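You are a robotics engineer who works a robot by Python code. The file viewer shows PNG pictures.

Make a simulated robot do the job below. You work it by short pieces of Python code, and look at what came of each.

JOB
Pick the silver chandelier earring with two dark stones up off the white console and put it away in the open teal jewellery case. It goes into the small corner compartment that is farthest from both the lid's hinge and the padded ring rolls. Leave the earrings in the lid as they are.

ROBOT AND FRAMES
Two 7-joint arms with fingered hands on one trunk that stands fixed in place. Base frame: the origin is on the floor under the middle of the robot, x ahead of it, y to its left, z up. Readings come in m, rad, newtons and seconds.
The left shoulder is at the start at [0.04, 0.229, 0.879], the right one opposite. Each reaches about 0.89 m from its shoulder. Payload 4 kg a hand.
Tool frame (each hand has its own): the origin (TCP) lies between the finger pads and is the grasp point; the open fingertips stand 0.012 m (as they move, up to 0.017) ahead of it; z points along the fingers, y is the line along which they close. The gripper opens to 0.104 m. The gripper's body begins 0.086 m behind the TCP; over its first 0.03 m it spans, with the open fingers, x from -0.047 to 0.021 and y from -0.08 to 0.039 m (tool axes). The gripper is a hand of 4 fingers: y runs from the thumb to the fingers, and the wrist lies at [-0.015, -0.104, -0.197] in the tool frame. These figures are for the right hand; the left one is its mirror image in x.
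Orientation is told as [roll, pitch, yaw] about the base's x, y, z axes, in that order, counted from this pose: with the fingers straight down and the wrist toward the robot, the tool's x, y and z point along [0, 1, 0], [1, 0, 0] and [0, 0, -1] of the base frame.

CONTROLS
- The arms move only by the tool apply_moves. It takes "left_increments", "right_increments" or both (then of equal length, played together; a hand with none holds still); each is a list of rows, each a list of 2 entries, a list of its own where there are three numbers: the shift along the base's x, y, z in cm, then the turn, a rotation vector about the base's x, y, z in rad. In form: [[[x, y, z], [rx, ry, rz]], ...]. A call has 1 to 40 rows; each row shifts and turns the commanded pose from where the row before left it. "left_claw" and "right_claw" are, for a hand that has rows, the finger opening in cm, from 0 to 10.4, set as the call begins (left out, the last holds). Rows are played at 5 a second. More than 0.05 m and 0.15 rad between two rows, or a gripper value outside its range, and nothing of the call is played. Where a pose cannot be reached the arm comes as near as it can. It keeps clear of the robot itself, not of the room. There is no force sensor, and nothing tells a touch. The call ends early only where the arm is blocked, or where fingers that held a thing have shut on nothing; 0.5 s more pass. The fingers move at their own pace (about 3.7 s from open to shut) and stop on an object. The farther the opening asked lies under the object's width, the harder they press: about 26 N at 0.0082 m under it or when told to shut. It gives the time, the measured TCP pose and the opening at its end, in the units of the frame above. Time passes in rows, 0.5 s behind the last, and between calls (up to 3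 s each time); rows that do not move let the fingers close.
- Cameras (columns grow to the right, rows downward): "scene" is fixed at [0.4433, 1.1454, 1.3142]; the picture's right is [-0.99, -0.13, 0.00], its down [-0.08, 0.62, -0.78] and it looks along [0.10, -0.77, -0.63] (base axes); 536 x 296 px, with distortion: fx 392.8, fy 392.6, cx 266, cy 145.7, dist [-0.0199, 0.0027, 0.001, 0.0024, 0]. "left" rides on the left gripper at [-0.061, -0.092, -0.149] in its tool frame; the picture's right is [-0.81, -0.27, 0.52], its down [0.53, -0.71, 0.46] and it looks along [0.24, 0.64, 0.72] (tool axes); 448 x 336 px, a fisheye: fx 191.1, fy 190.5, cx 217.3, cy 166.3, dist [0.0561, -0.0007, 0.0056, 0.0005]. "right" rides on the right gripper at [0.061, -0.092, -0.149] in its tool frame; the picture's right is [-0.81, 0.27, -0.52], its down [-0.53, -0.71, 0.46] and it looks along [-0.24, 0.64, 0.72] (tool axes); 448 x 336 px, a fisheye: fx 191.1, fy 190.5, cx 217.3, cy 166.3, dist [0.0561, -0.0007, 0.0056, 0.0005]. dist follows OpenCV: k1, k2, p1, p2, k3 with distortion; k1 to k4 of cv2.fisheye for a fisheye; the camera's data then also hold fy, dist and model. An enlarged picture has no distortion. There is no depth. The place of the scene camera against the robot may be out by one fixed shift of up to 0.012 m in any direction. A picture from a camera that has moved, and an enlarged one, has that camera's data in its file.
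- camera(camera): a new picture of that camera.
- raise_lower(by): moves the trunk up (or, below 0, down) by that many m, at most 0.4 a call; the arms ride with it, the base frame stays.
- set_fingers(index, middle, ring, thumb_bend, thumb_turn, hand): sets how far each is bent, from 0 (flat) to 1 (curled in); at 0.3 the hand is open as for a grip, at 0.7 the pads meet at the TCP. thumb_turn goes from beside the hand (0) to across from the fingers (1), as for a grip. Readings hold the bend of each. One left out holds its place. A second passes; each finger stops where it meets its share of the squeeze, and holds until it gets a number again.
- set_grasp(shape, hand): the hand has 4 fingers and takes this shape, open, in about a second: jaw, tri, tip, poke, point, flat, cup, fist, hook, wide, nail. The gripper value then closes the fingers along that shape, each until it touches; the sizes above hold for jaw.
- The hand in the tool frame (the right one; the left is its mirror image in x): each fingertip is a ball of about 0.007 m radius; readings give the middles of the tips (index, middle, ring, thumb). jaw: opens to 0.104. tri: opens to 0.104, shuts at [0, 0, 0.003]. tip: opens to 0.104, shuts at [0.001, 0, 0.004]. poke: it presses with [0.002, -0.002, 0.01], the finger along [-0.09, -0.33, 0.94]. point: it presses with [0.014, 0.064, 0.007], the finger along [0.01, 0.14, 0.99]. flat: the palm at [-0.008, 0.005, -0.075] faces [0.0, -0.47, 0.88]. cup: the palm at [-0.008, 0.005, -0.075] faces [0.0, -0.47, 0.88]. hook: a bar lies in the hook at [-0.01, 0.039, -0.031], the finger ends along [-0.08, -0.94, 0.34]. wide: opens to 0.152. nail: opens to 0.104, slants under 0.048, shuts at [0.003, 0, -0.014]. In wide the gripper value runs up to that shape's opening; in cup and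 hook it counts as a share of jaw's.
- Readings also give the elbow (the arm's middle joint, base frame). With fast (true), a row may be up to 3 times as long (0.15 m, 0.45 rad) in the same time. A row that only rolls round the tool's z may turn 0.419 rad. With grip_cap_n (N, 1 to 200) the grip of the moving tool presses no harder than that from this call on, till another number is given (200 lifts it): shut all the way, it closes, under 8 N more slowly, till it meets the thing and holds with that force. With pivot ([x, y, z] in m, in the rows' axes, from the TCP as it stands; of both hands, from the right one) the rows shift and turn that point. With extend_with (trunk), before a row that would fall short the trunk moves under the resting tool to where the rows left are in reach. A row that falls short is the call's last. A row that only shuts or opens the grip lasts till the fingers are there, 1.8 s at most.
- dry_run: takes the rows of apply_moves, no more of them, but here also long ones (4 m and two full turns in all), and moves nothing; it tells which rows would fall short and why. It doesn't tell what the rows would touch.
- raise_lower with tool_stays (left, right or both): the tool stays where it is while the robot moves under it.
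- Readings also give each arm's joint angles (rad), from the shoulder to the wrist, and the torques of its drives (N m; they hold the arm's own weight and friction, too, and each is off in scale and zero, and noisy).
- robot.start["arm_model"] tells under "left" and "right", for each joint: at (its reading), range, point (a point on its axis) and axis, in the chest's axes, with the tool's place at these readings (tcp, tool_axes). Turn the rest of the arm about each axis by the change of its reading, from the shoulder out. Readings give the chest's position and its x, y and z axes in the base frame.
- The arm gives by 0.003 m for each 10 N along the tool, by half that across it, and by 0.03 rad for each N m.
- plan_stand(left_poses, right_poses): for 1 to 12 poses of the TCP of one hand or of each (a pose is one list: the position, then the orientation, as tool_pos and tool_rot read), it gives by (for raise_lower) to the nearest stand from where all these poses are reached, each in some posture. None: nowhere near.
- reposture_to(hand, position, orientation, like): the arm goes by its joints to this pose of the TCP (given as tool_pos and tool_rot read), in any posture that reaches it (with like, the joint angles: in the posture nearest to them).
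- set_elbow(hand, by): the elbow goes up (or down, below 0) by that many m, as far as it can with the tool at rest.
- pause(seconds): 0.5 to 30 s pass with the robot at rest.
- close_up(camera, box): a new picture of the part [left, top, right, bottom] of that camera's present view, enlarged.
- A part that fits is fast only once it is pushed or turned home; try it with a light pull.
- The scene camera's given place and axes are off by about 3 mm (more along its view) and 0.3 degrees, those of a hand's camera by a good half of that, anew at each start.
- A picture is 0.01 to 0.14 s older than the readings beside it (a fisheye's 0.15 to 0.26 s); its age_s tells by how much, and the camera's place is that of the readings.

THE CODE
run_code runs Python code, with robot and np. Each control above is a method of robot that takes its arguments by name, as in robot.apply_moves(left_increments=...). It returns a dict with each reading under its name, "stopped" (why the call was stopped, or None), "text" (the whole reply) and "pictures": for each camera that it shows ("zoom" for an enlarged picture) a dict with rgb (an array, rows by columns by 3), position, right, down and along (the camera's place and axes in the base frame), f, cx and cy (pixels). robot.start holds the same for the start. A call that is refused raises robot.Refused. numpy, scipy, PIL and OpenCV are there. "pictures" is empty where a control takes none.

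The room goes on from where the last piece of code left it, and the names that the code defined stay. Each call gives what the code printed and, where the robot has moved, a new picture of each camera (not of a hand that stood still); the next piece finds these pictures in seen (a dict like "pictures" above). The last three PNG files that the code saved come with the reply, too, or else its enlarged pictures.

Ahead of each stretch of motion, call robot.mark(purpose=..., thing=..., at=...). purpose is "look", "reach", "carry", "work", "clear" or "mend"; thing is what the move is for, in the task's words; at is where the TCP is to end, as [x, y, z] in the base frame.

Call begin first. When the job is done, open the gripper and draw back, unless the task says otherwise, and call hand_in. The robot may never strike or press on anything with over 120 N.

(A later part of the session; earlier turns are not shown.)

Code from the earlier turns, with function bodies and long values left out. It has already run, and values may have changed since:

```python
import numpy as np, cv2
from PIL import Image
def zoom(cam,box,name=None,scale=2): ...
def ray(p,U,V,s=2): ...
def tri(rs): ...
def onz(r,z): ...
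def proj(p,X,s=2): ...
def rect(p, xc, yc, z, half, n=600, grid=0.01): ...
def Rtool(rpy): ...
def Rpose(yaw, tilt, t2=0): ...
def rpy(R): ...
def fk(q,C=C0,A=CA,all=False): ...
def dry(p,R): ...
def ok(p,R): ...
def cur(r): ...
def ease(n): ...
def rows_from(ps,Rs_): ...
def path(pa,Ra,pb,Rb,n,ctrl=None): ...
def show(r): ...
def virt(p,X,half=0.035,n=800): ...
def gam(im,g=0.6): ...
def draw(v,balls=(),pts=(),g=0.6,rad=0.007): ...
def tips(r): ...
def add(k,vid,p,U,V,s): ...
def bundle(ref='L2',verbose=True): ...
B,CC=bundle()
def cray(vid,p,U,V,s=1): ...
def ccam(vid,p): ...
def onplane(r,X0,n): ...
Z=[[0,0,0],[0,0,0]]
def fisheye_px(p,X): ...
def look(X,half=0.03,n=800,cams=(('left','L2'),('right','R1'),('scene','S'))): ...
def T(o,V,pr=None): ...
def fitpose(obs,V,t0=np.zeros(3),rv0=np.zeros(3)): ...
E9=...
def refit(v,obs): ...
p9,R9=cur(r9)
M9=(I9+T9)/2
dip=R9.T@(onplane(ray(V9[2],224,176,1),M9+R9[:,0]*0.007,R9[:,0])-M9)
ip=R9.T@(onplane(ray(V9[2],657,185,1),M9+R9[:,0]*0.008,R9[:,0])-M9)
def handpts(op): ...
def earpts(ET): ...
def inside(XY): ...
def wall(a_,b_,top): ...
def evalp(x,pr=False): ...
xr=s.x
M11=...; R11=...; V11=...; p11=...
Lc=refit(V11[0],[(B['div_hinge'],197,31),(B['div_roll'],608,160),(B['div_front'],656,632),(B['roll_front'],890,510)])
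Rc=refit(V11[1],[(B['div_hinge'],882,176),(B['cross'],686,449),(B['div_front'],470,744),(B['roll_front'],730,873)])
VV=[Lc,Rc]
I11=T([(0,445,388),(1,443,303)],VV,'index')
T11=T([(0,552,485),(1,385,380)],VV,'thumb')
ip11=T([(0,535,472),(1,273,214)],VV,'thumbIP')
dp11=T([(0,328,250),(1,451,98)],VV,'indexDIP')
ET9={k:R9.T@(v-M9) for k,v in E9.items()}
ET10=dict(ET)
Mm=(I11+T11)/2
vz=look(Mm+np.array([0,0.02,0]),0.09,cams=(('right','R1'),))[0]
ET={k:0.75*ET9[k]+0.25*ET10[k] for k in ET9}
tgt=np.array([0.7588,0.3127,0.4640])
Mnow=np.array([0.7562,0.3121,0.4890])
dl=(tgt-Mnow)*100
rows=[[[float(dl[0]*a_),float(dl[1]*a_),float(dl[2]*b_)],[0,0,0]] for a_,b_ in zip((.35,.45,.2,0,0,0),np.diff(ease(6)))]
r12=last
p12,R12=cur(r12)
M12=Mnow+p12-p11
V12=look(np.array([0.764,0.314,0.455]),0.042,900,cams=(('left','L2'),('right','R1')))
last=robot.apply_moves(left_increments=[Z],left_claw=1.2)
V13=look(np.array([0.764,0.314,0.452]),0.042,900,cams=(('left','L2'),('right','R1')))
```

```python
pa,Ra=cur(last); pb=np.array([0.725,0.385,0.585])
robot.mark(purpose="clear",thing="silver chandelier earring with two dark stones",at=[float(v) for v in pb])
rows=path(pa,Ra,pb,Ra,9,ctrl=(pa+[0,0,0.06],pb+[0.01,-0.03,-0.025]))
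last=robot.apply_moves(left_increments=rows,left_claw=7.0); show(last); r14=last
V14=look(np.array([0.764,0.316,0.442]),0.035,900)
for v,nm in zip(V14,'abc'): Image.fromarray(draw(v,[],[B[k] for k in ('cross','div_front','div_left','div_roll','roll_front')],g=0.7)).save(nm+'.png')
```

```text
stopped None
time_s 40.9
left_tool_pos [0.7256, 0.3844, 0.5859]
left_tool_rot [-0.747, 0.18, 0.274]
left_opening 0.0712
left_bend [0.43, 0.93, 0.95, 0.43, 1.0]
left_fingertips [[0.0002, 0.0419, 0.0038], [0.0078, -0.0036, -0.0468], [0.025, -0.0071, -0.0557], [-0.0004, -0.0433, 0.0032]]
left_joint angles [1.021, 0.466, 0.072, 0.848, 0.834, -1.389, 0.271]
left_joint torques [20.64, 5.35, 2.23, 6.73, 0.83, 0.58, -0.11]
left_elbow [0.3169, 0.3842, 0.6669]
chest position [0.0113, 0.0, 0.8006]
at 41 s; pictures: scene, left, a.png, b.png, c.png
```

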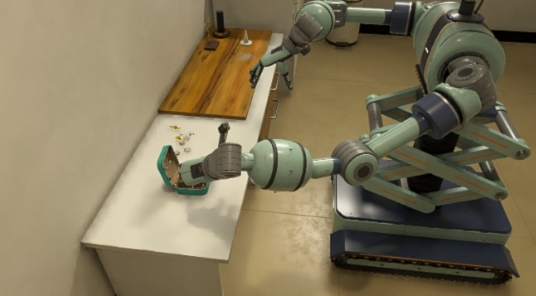

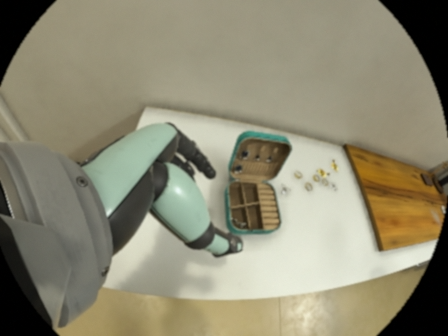

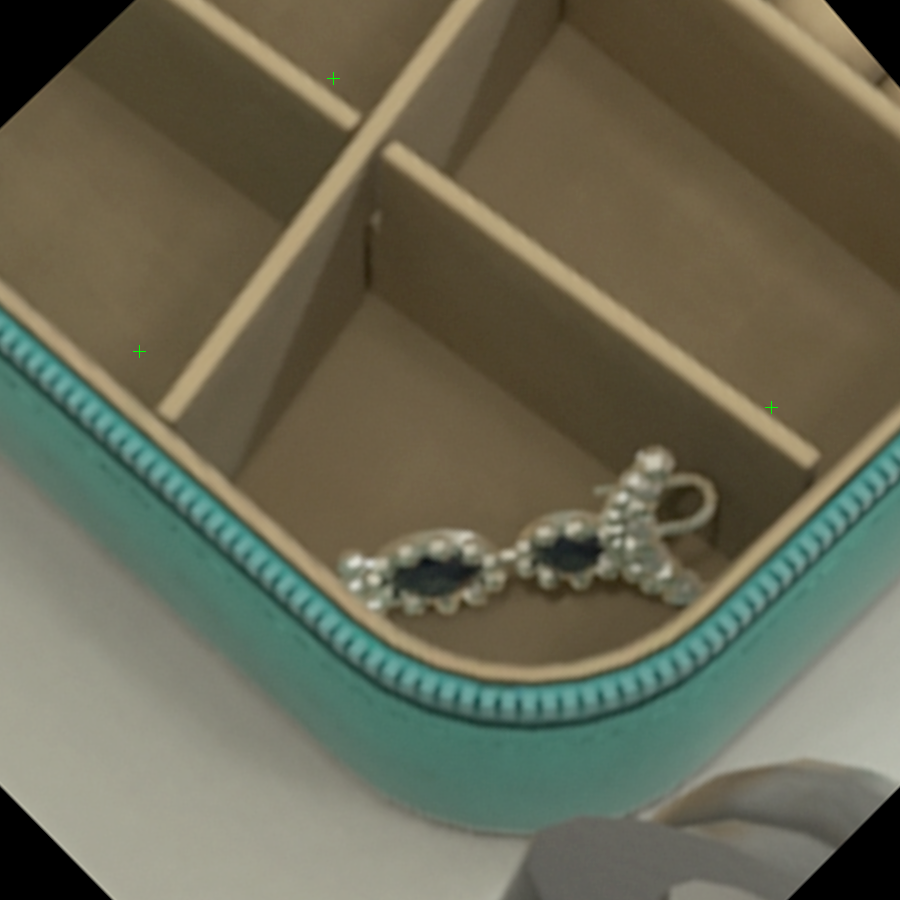

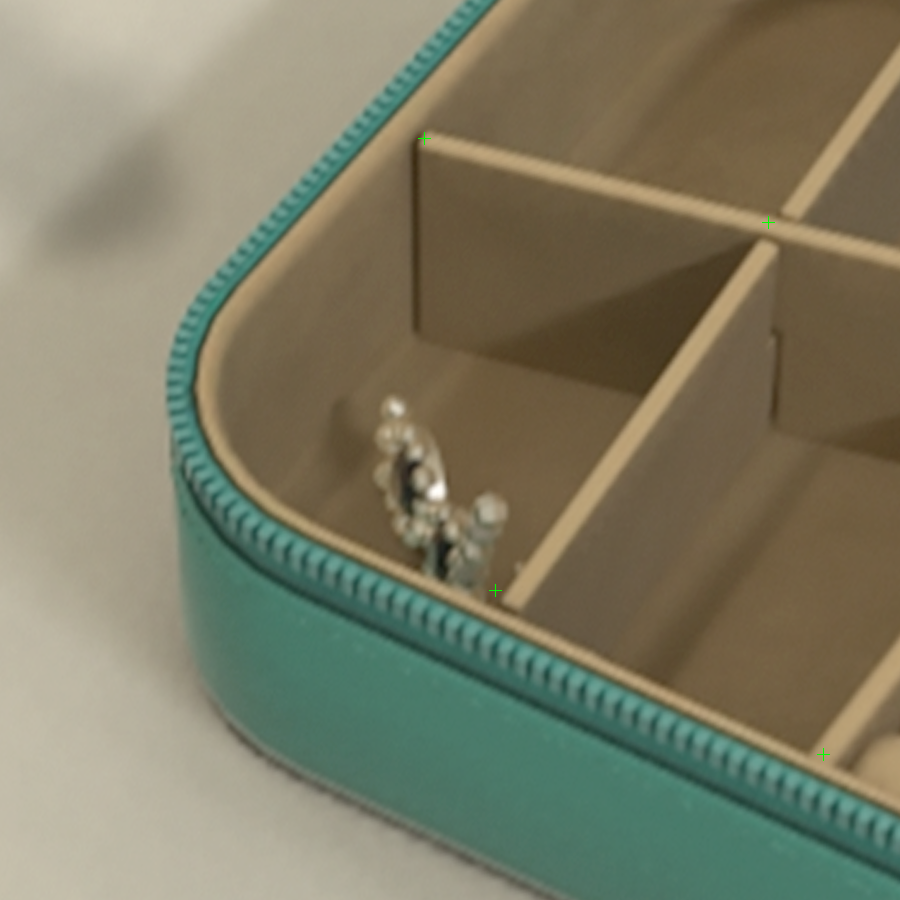

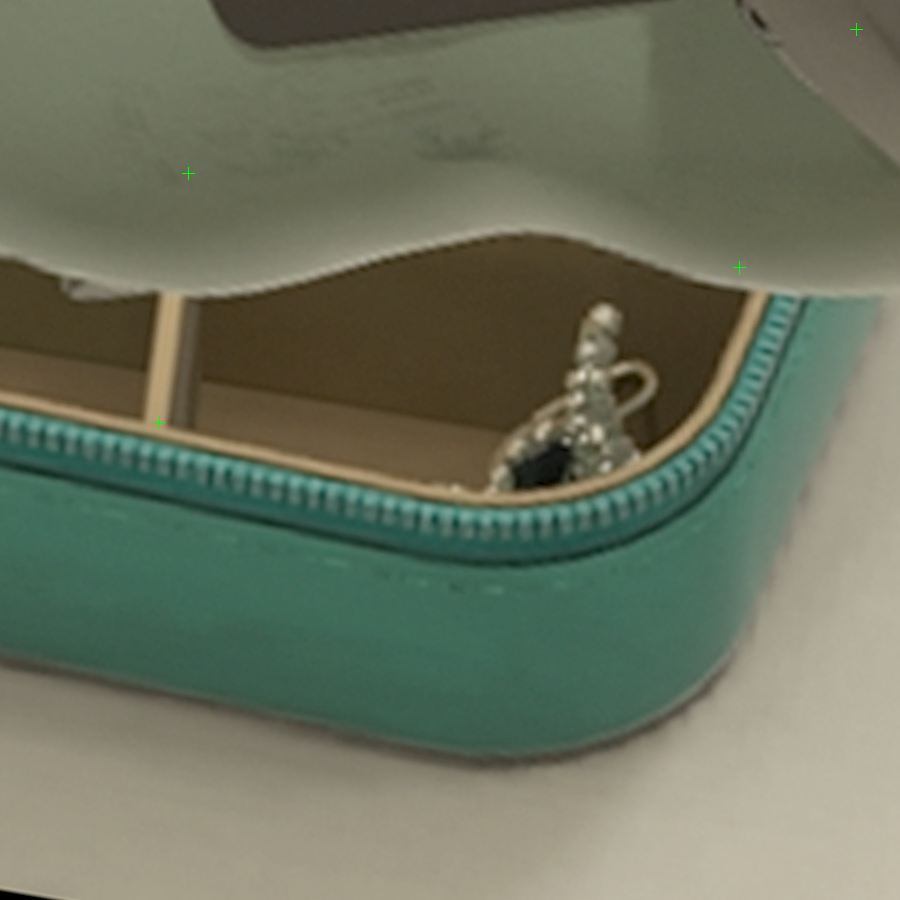

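```python
T([(1,489,510),(2,605,318)],V14,'top arm tip'); T([(1,445,557),(2,540,465)],V14,'small stone')
print('case shift', onz(ray(V14[1],512,603,1),B['div_front'][2])-B['div_front'], onz(ray(V14[1],778,227,1),B['cross'][2])-B['cross'])
Lc=refit(V14[0],[(B['cross'],374,135),(B['div_left'],168,416),(B['div_front']+[0,-0.0015,0],814,462)])
T([(0,435,575),(1,410,480)],[Lc,V14[1]],'big stone')
V15=look(np.array([0.82,0.25,0.47]),0.15,900,cams=(('left','L2'),('right','R1')))
for v,nm in zip(V15,'ab'): Image.fromarray(draw(v,g=0.9)).save(nm+'.png')
```

```text
top arm tip [0.7549 0.3056 0.4499] [np.float64(0.2), np.float64(0.2)]
small stone [0.7578 0.3117 0.4382] [np.float64(0.3), np.float64(0.3)]
case shift [-0.0003 -0.0018  0.    ] [-0.    -0.001  0.   ]
refit [ 0.0032 -0.0019  0.0016 -0.0008 -0.0026  0.0085] 7.143780591907785
big stone [0.7646 0.3202 0.4354] [np.float64(0.1), np.float64(0.1)]
at 41 s; pictures: a.png, b.png
```

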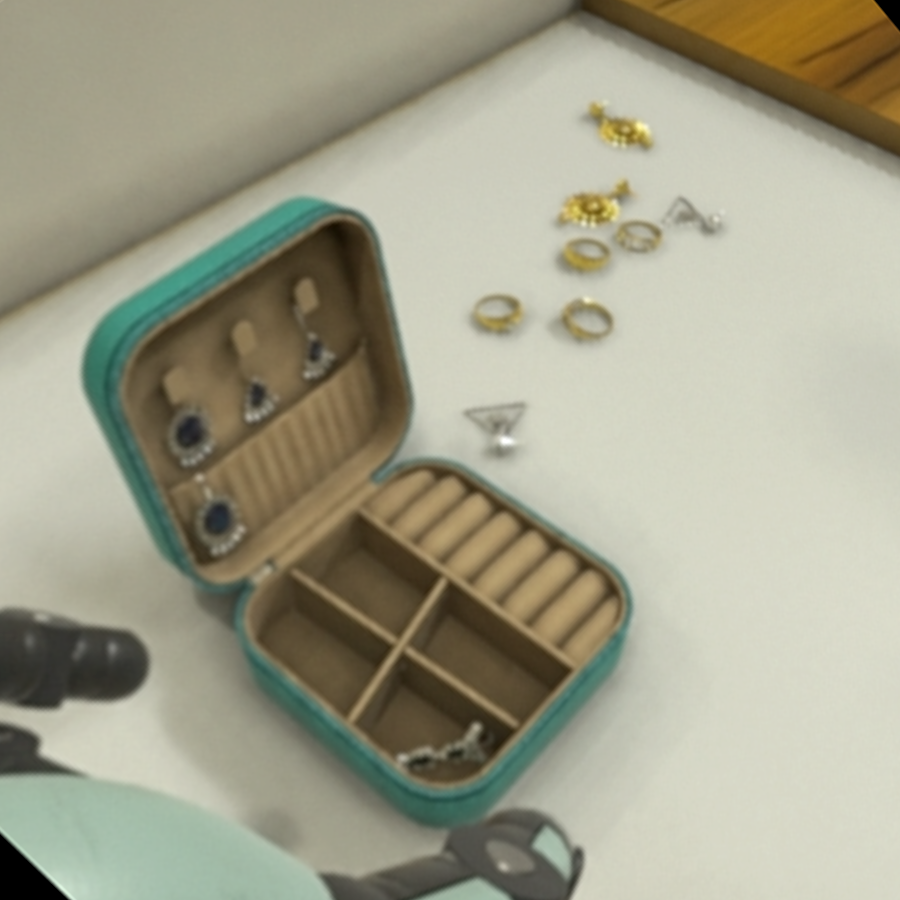

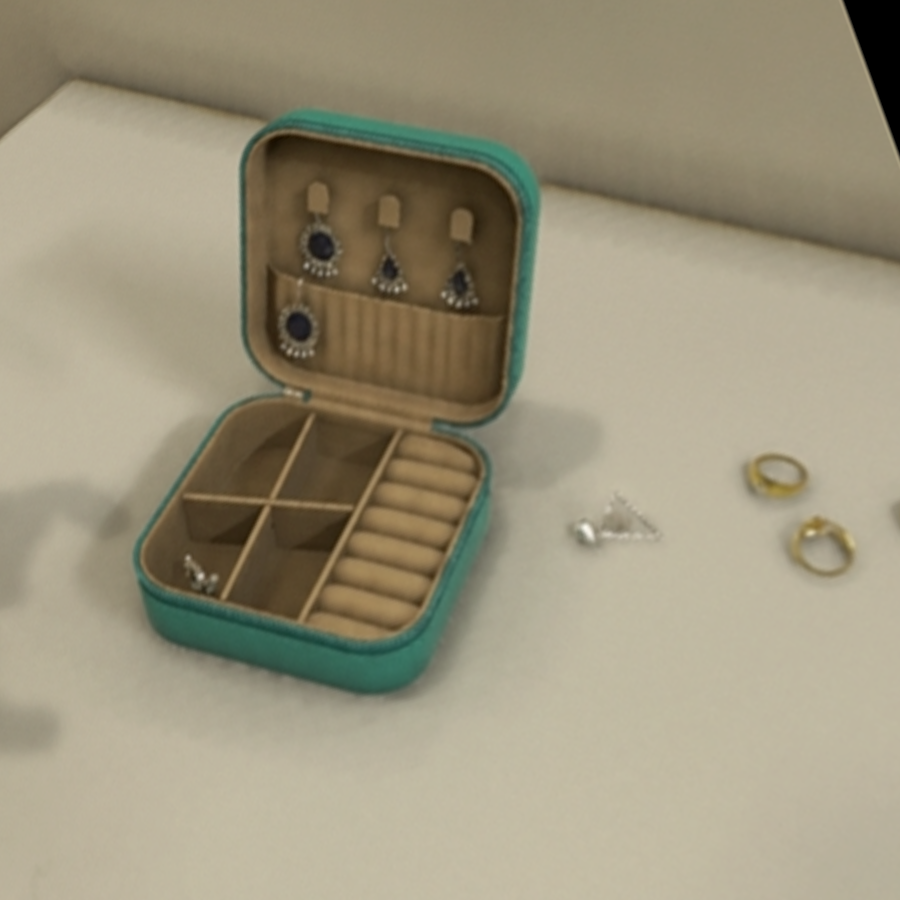

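Request:
hand_in()

```text
Handed in.
```

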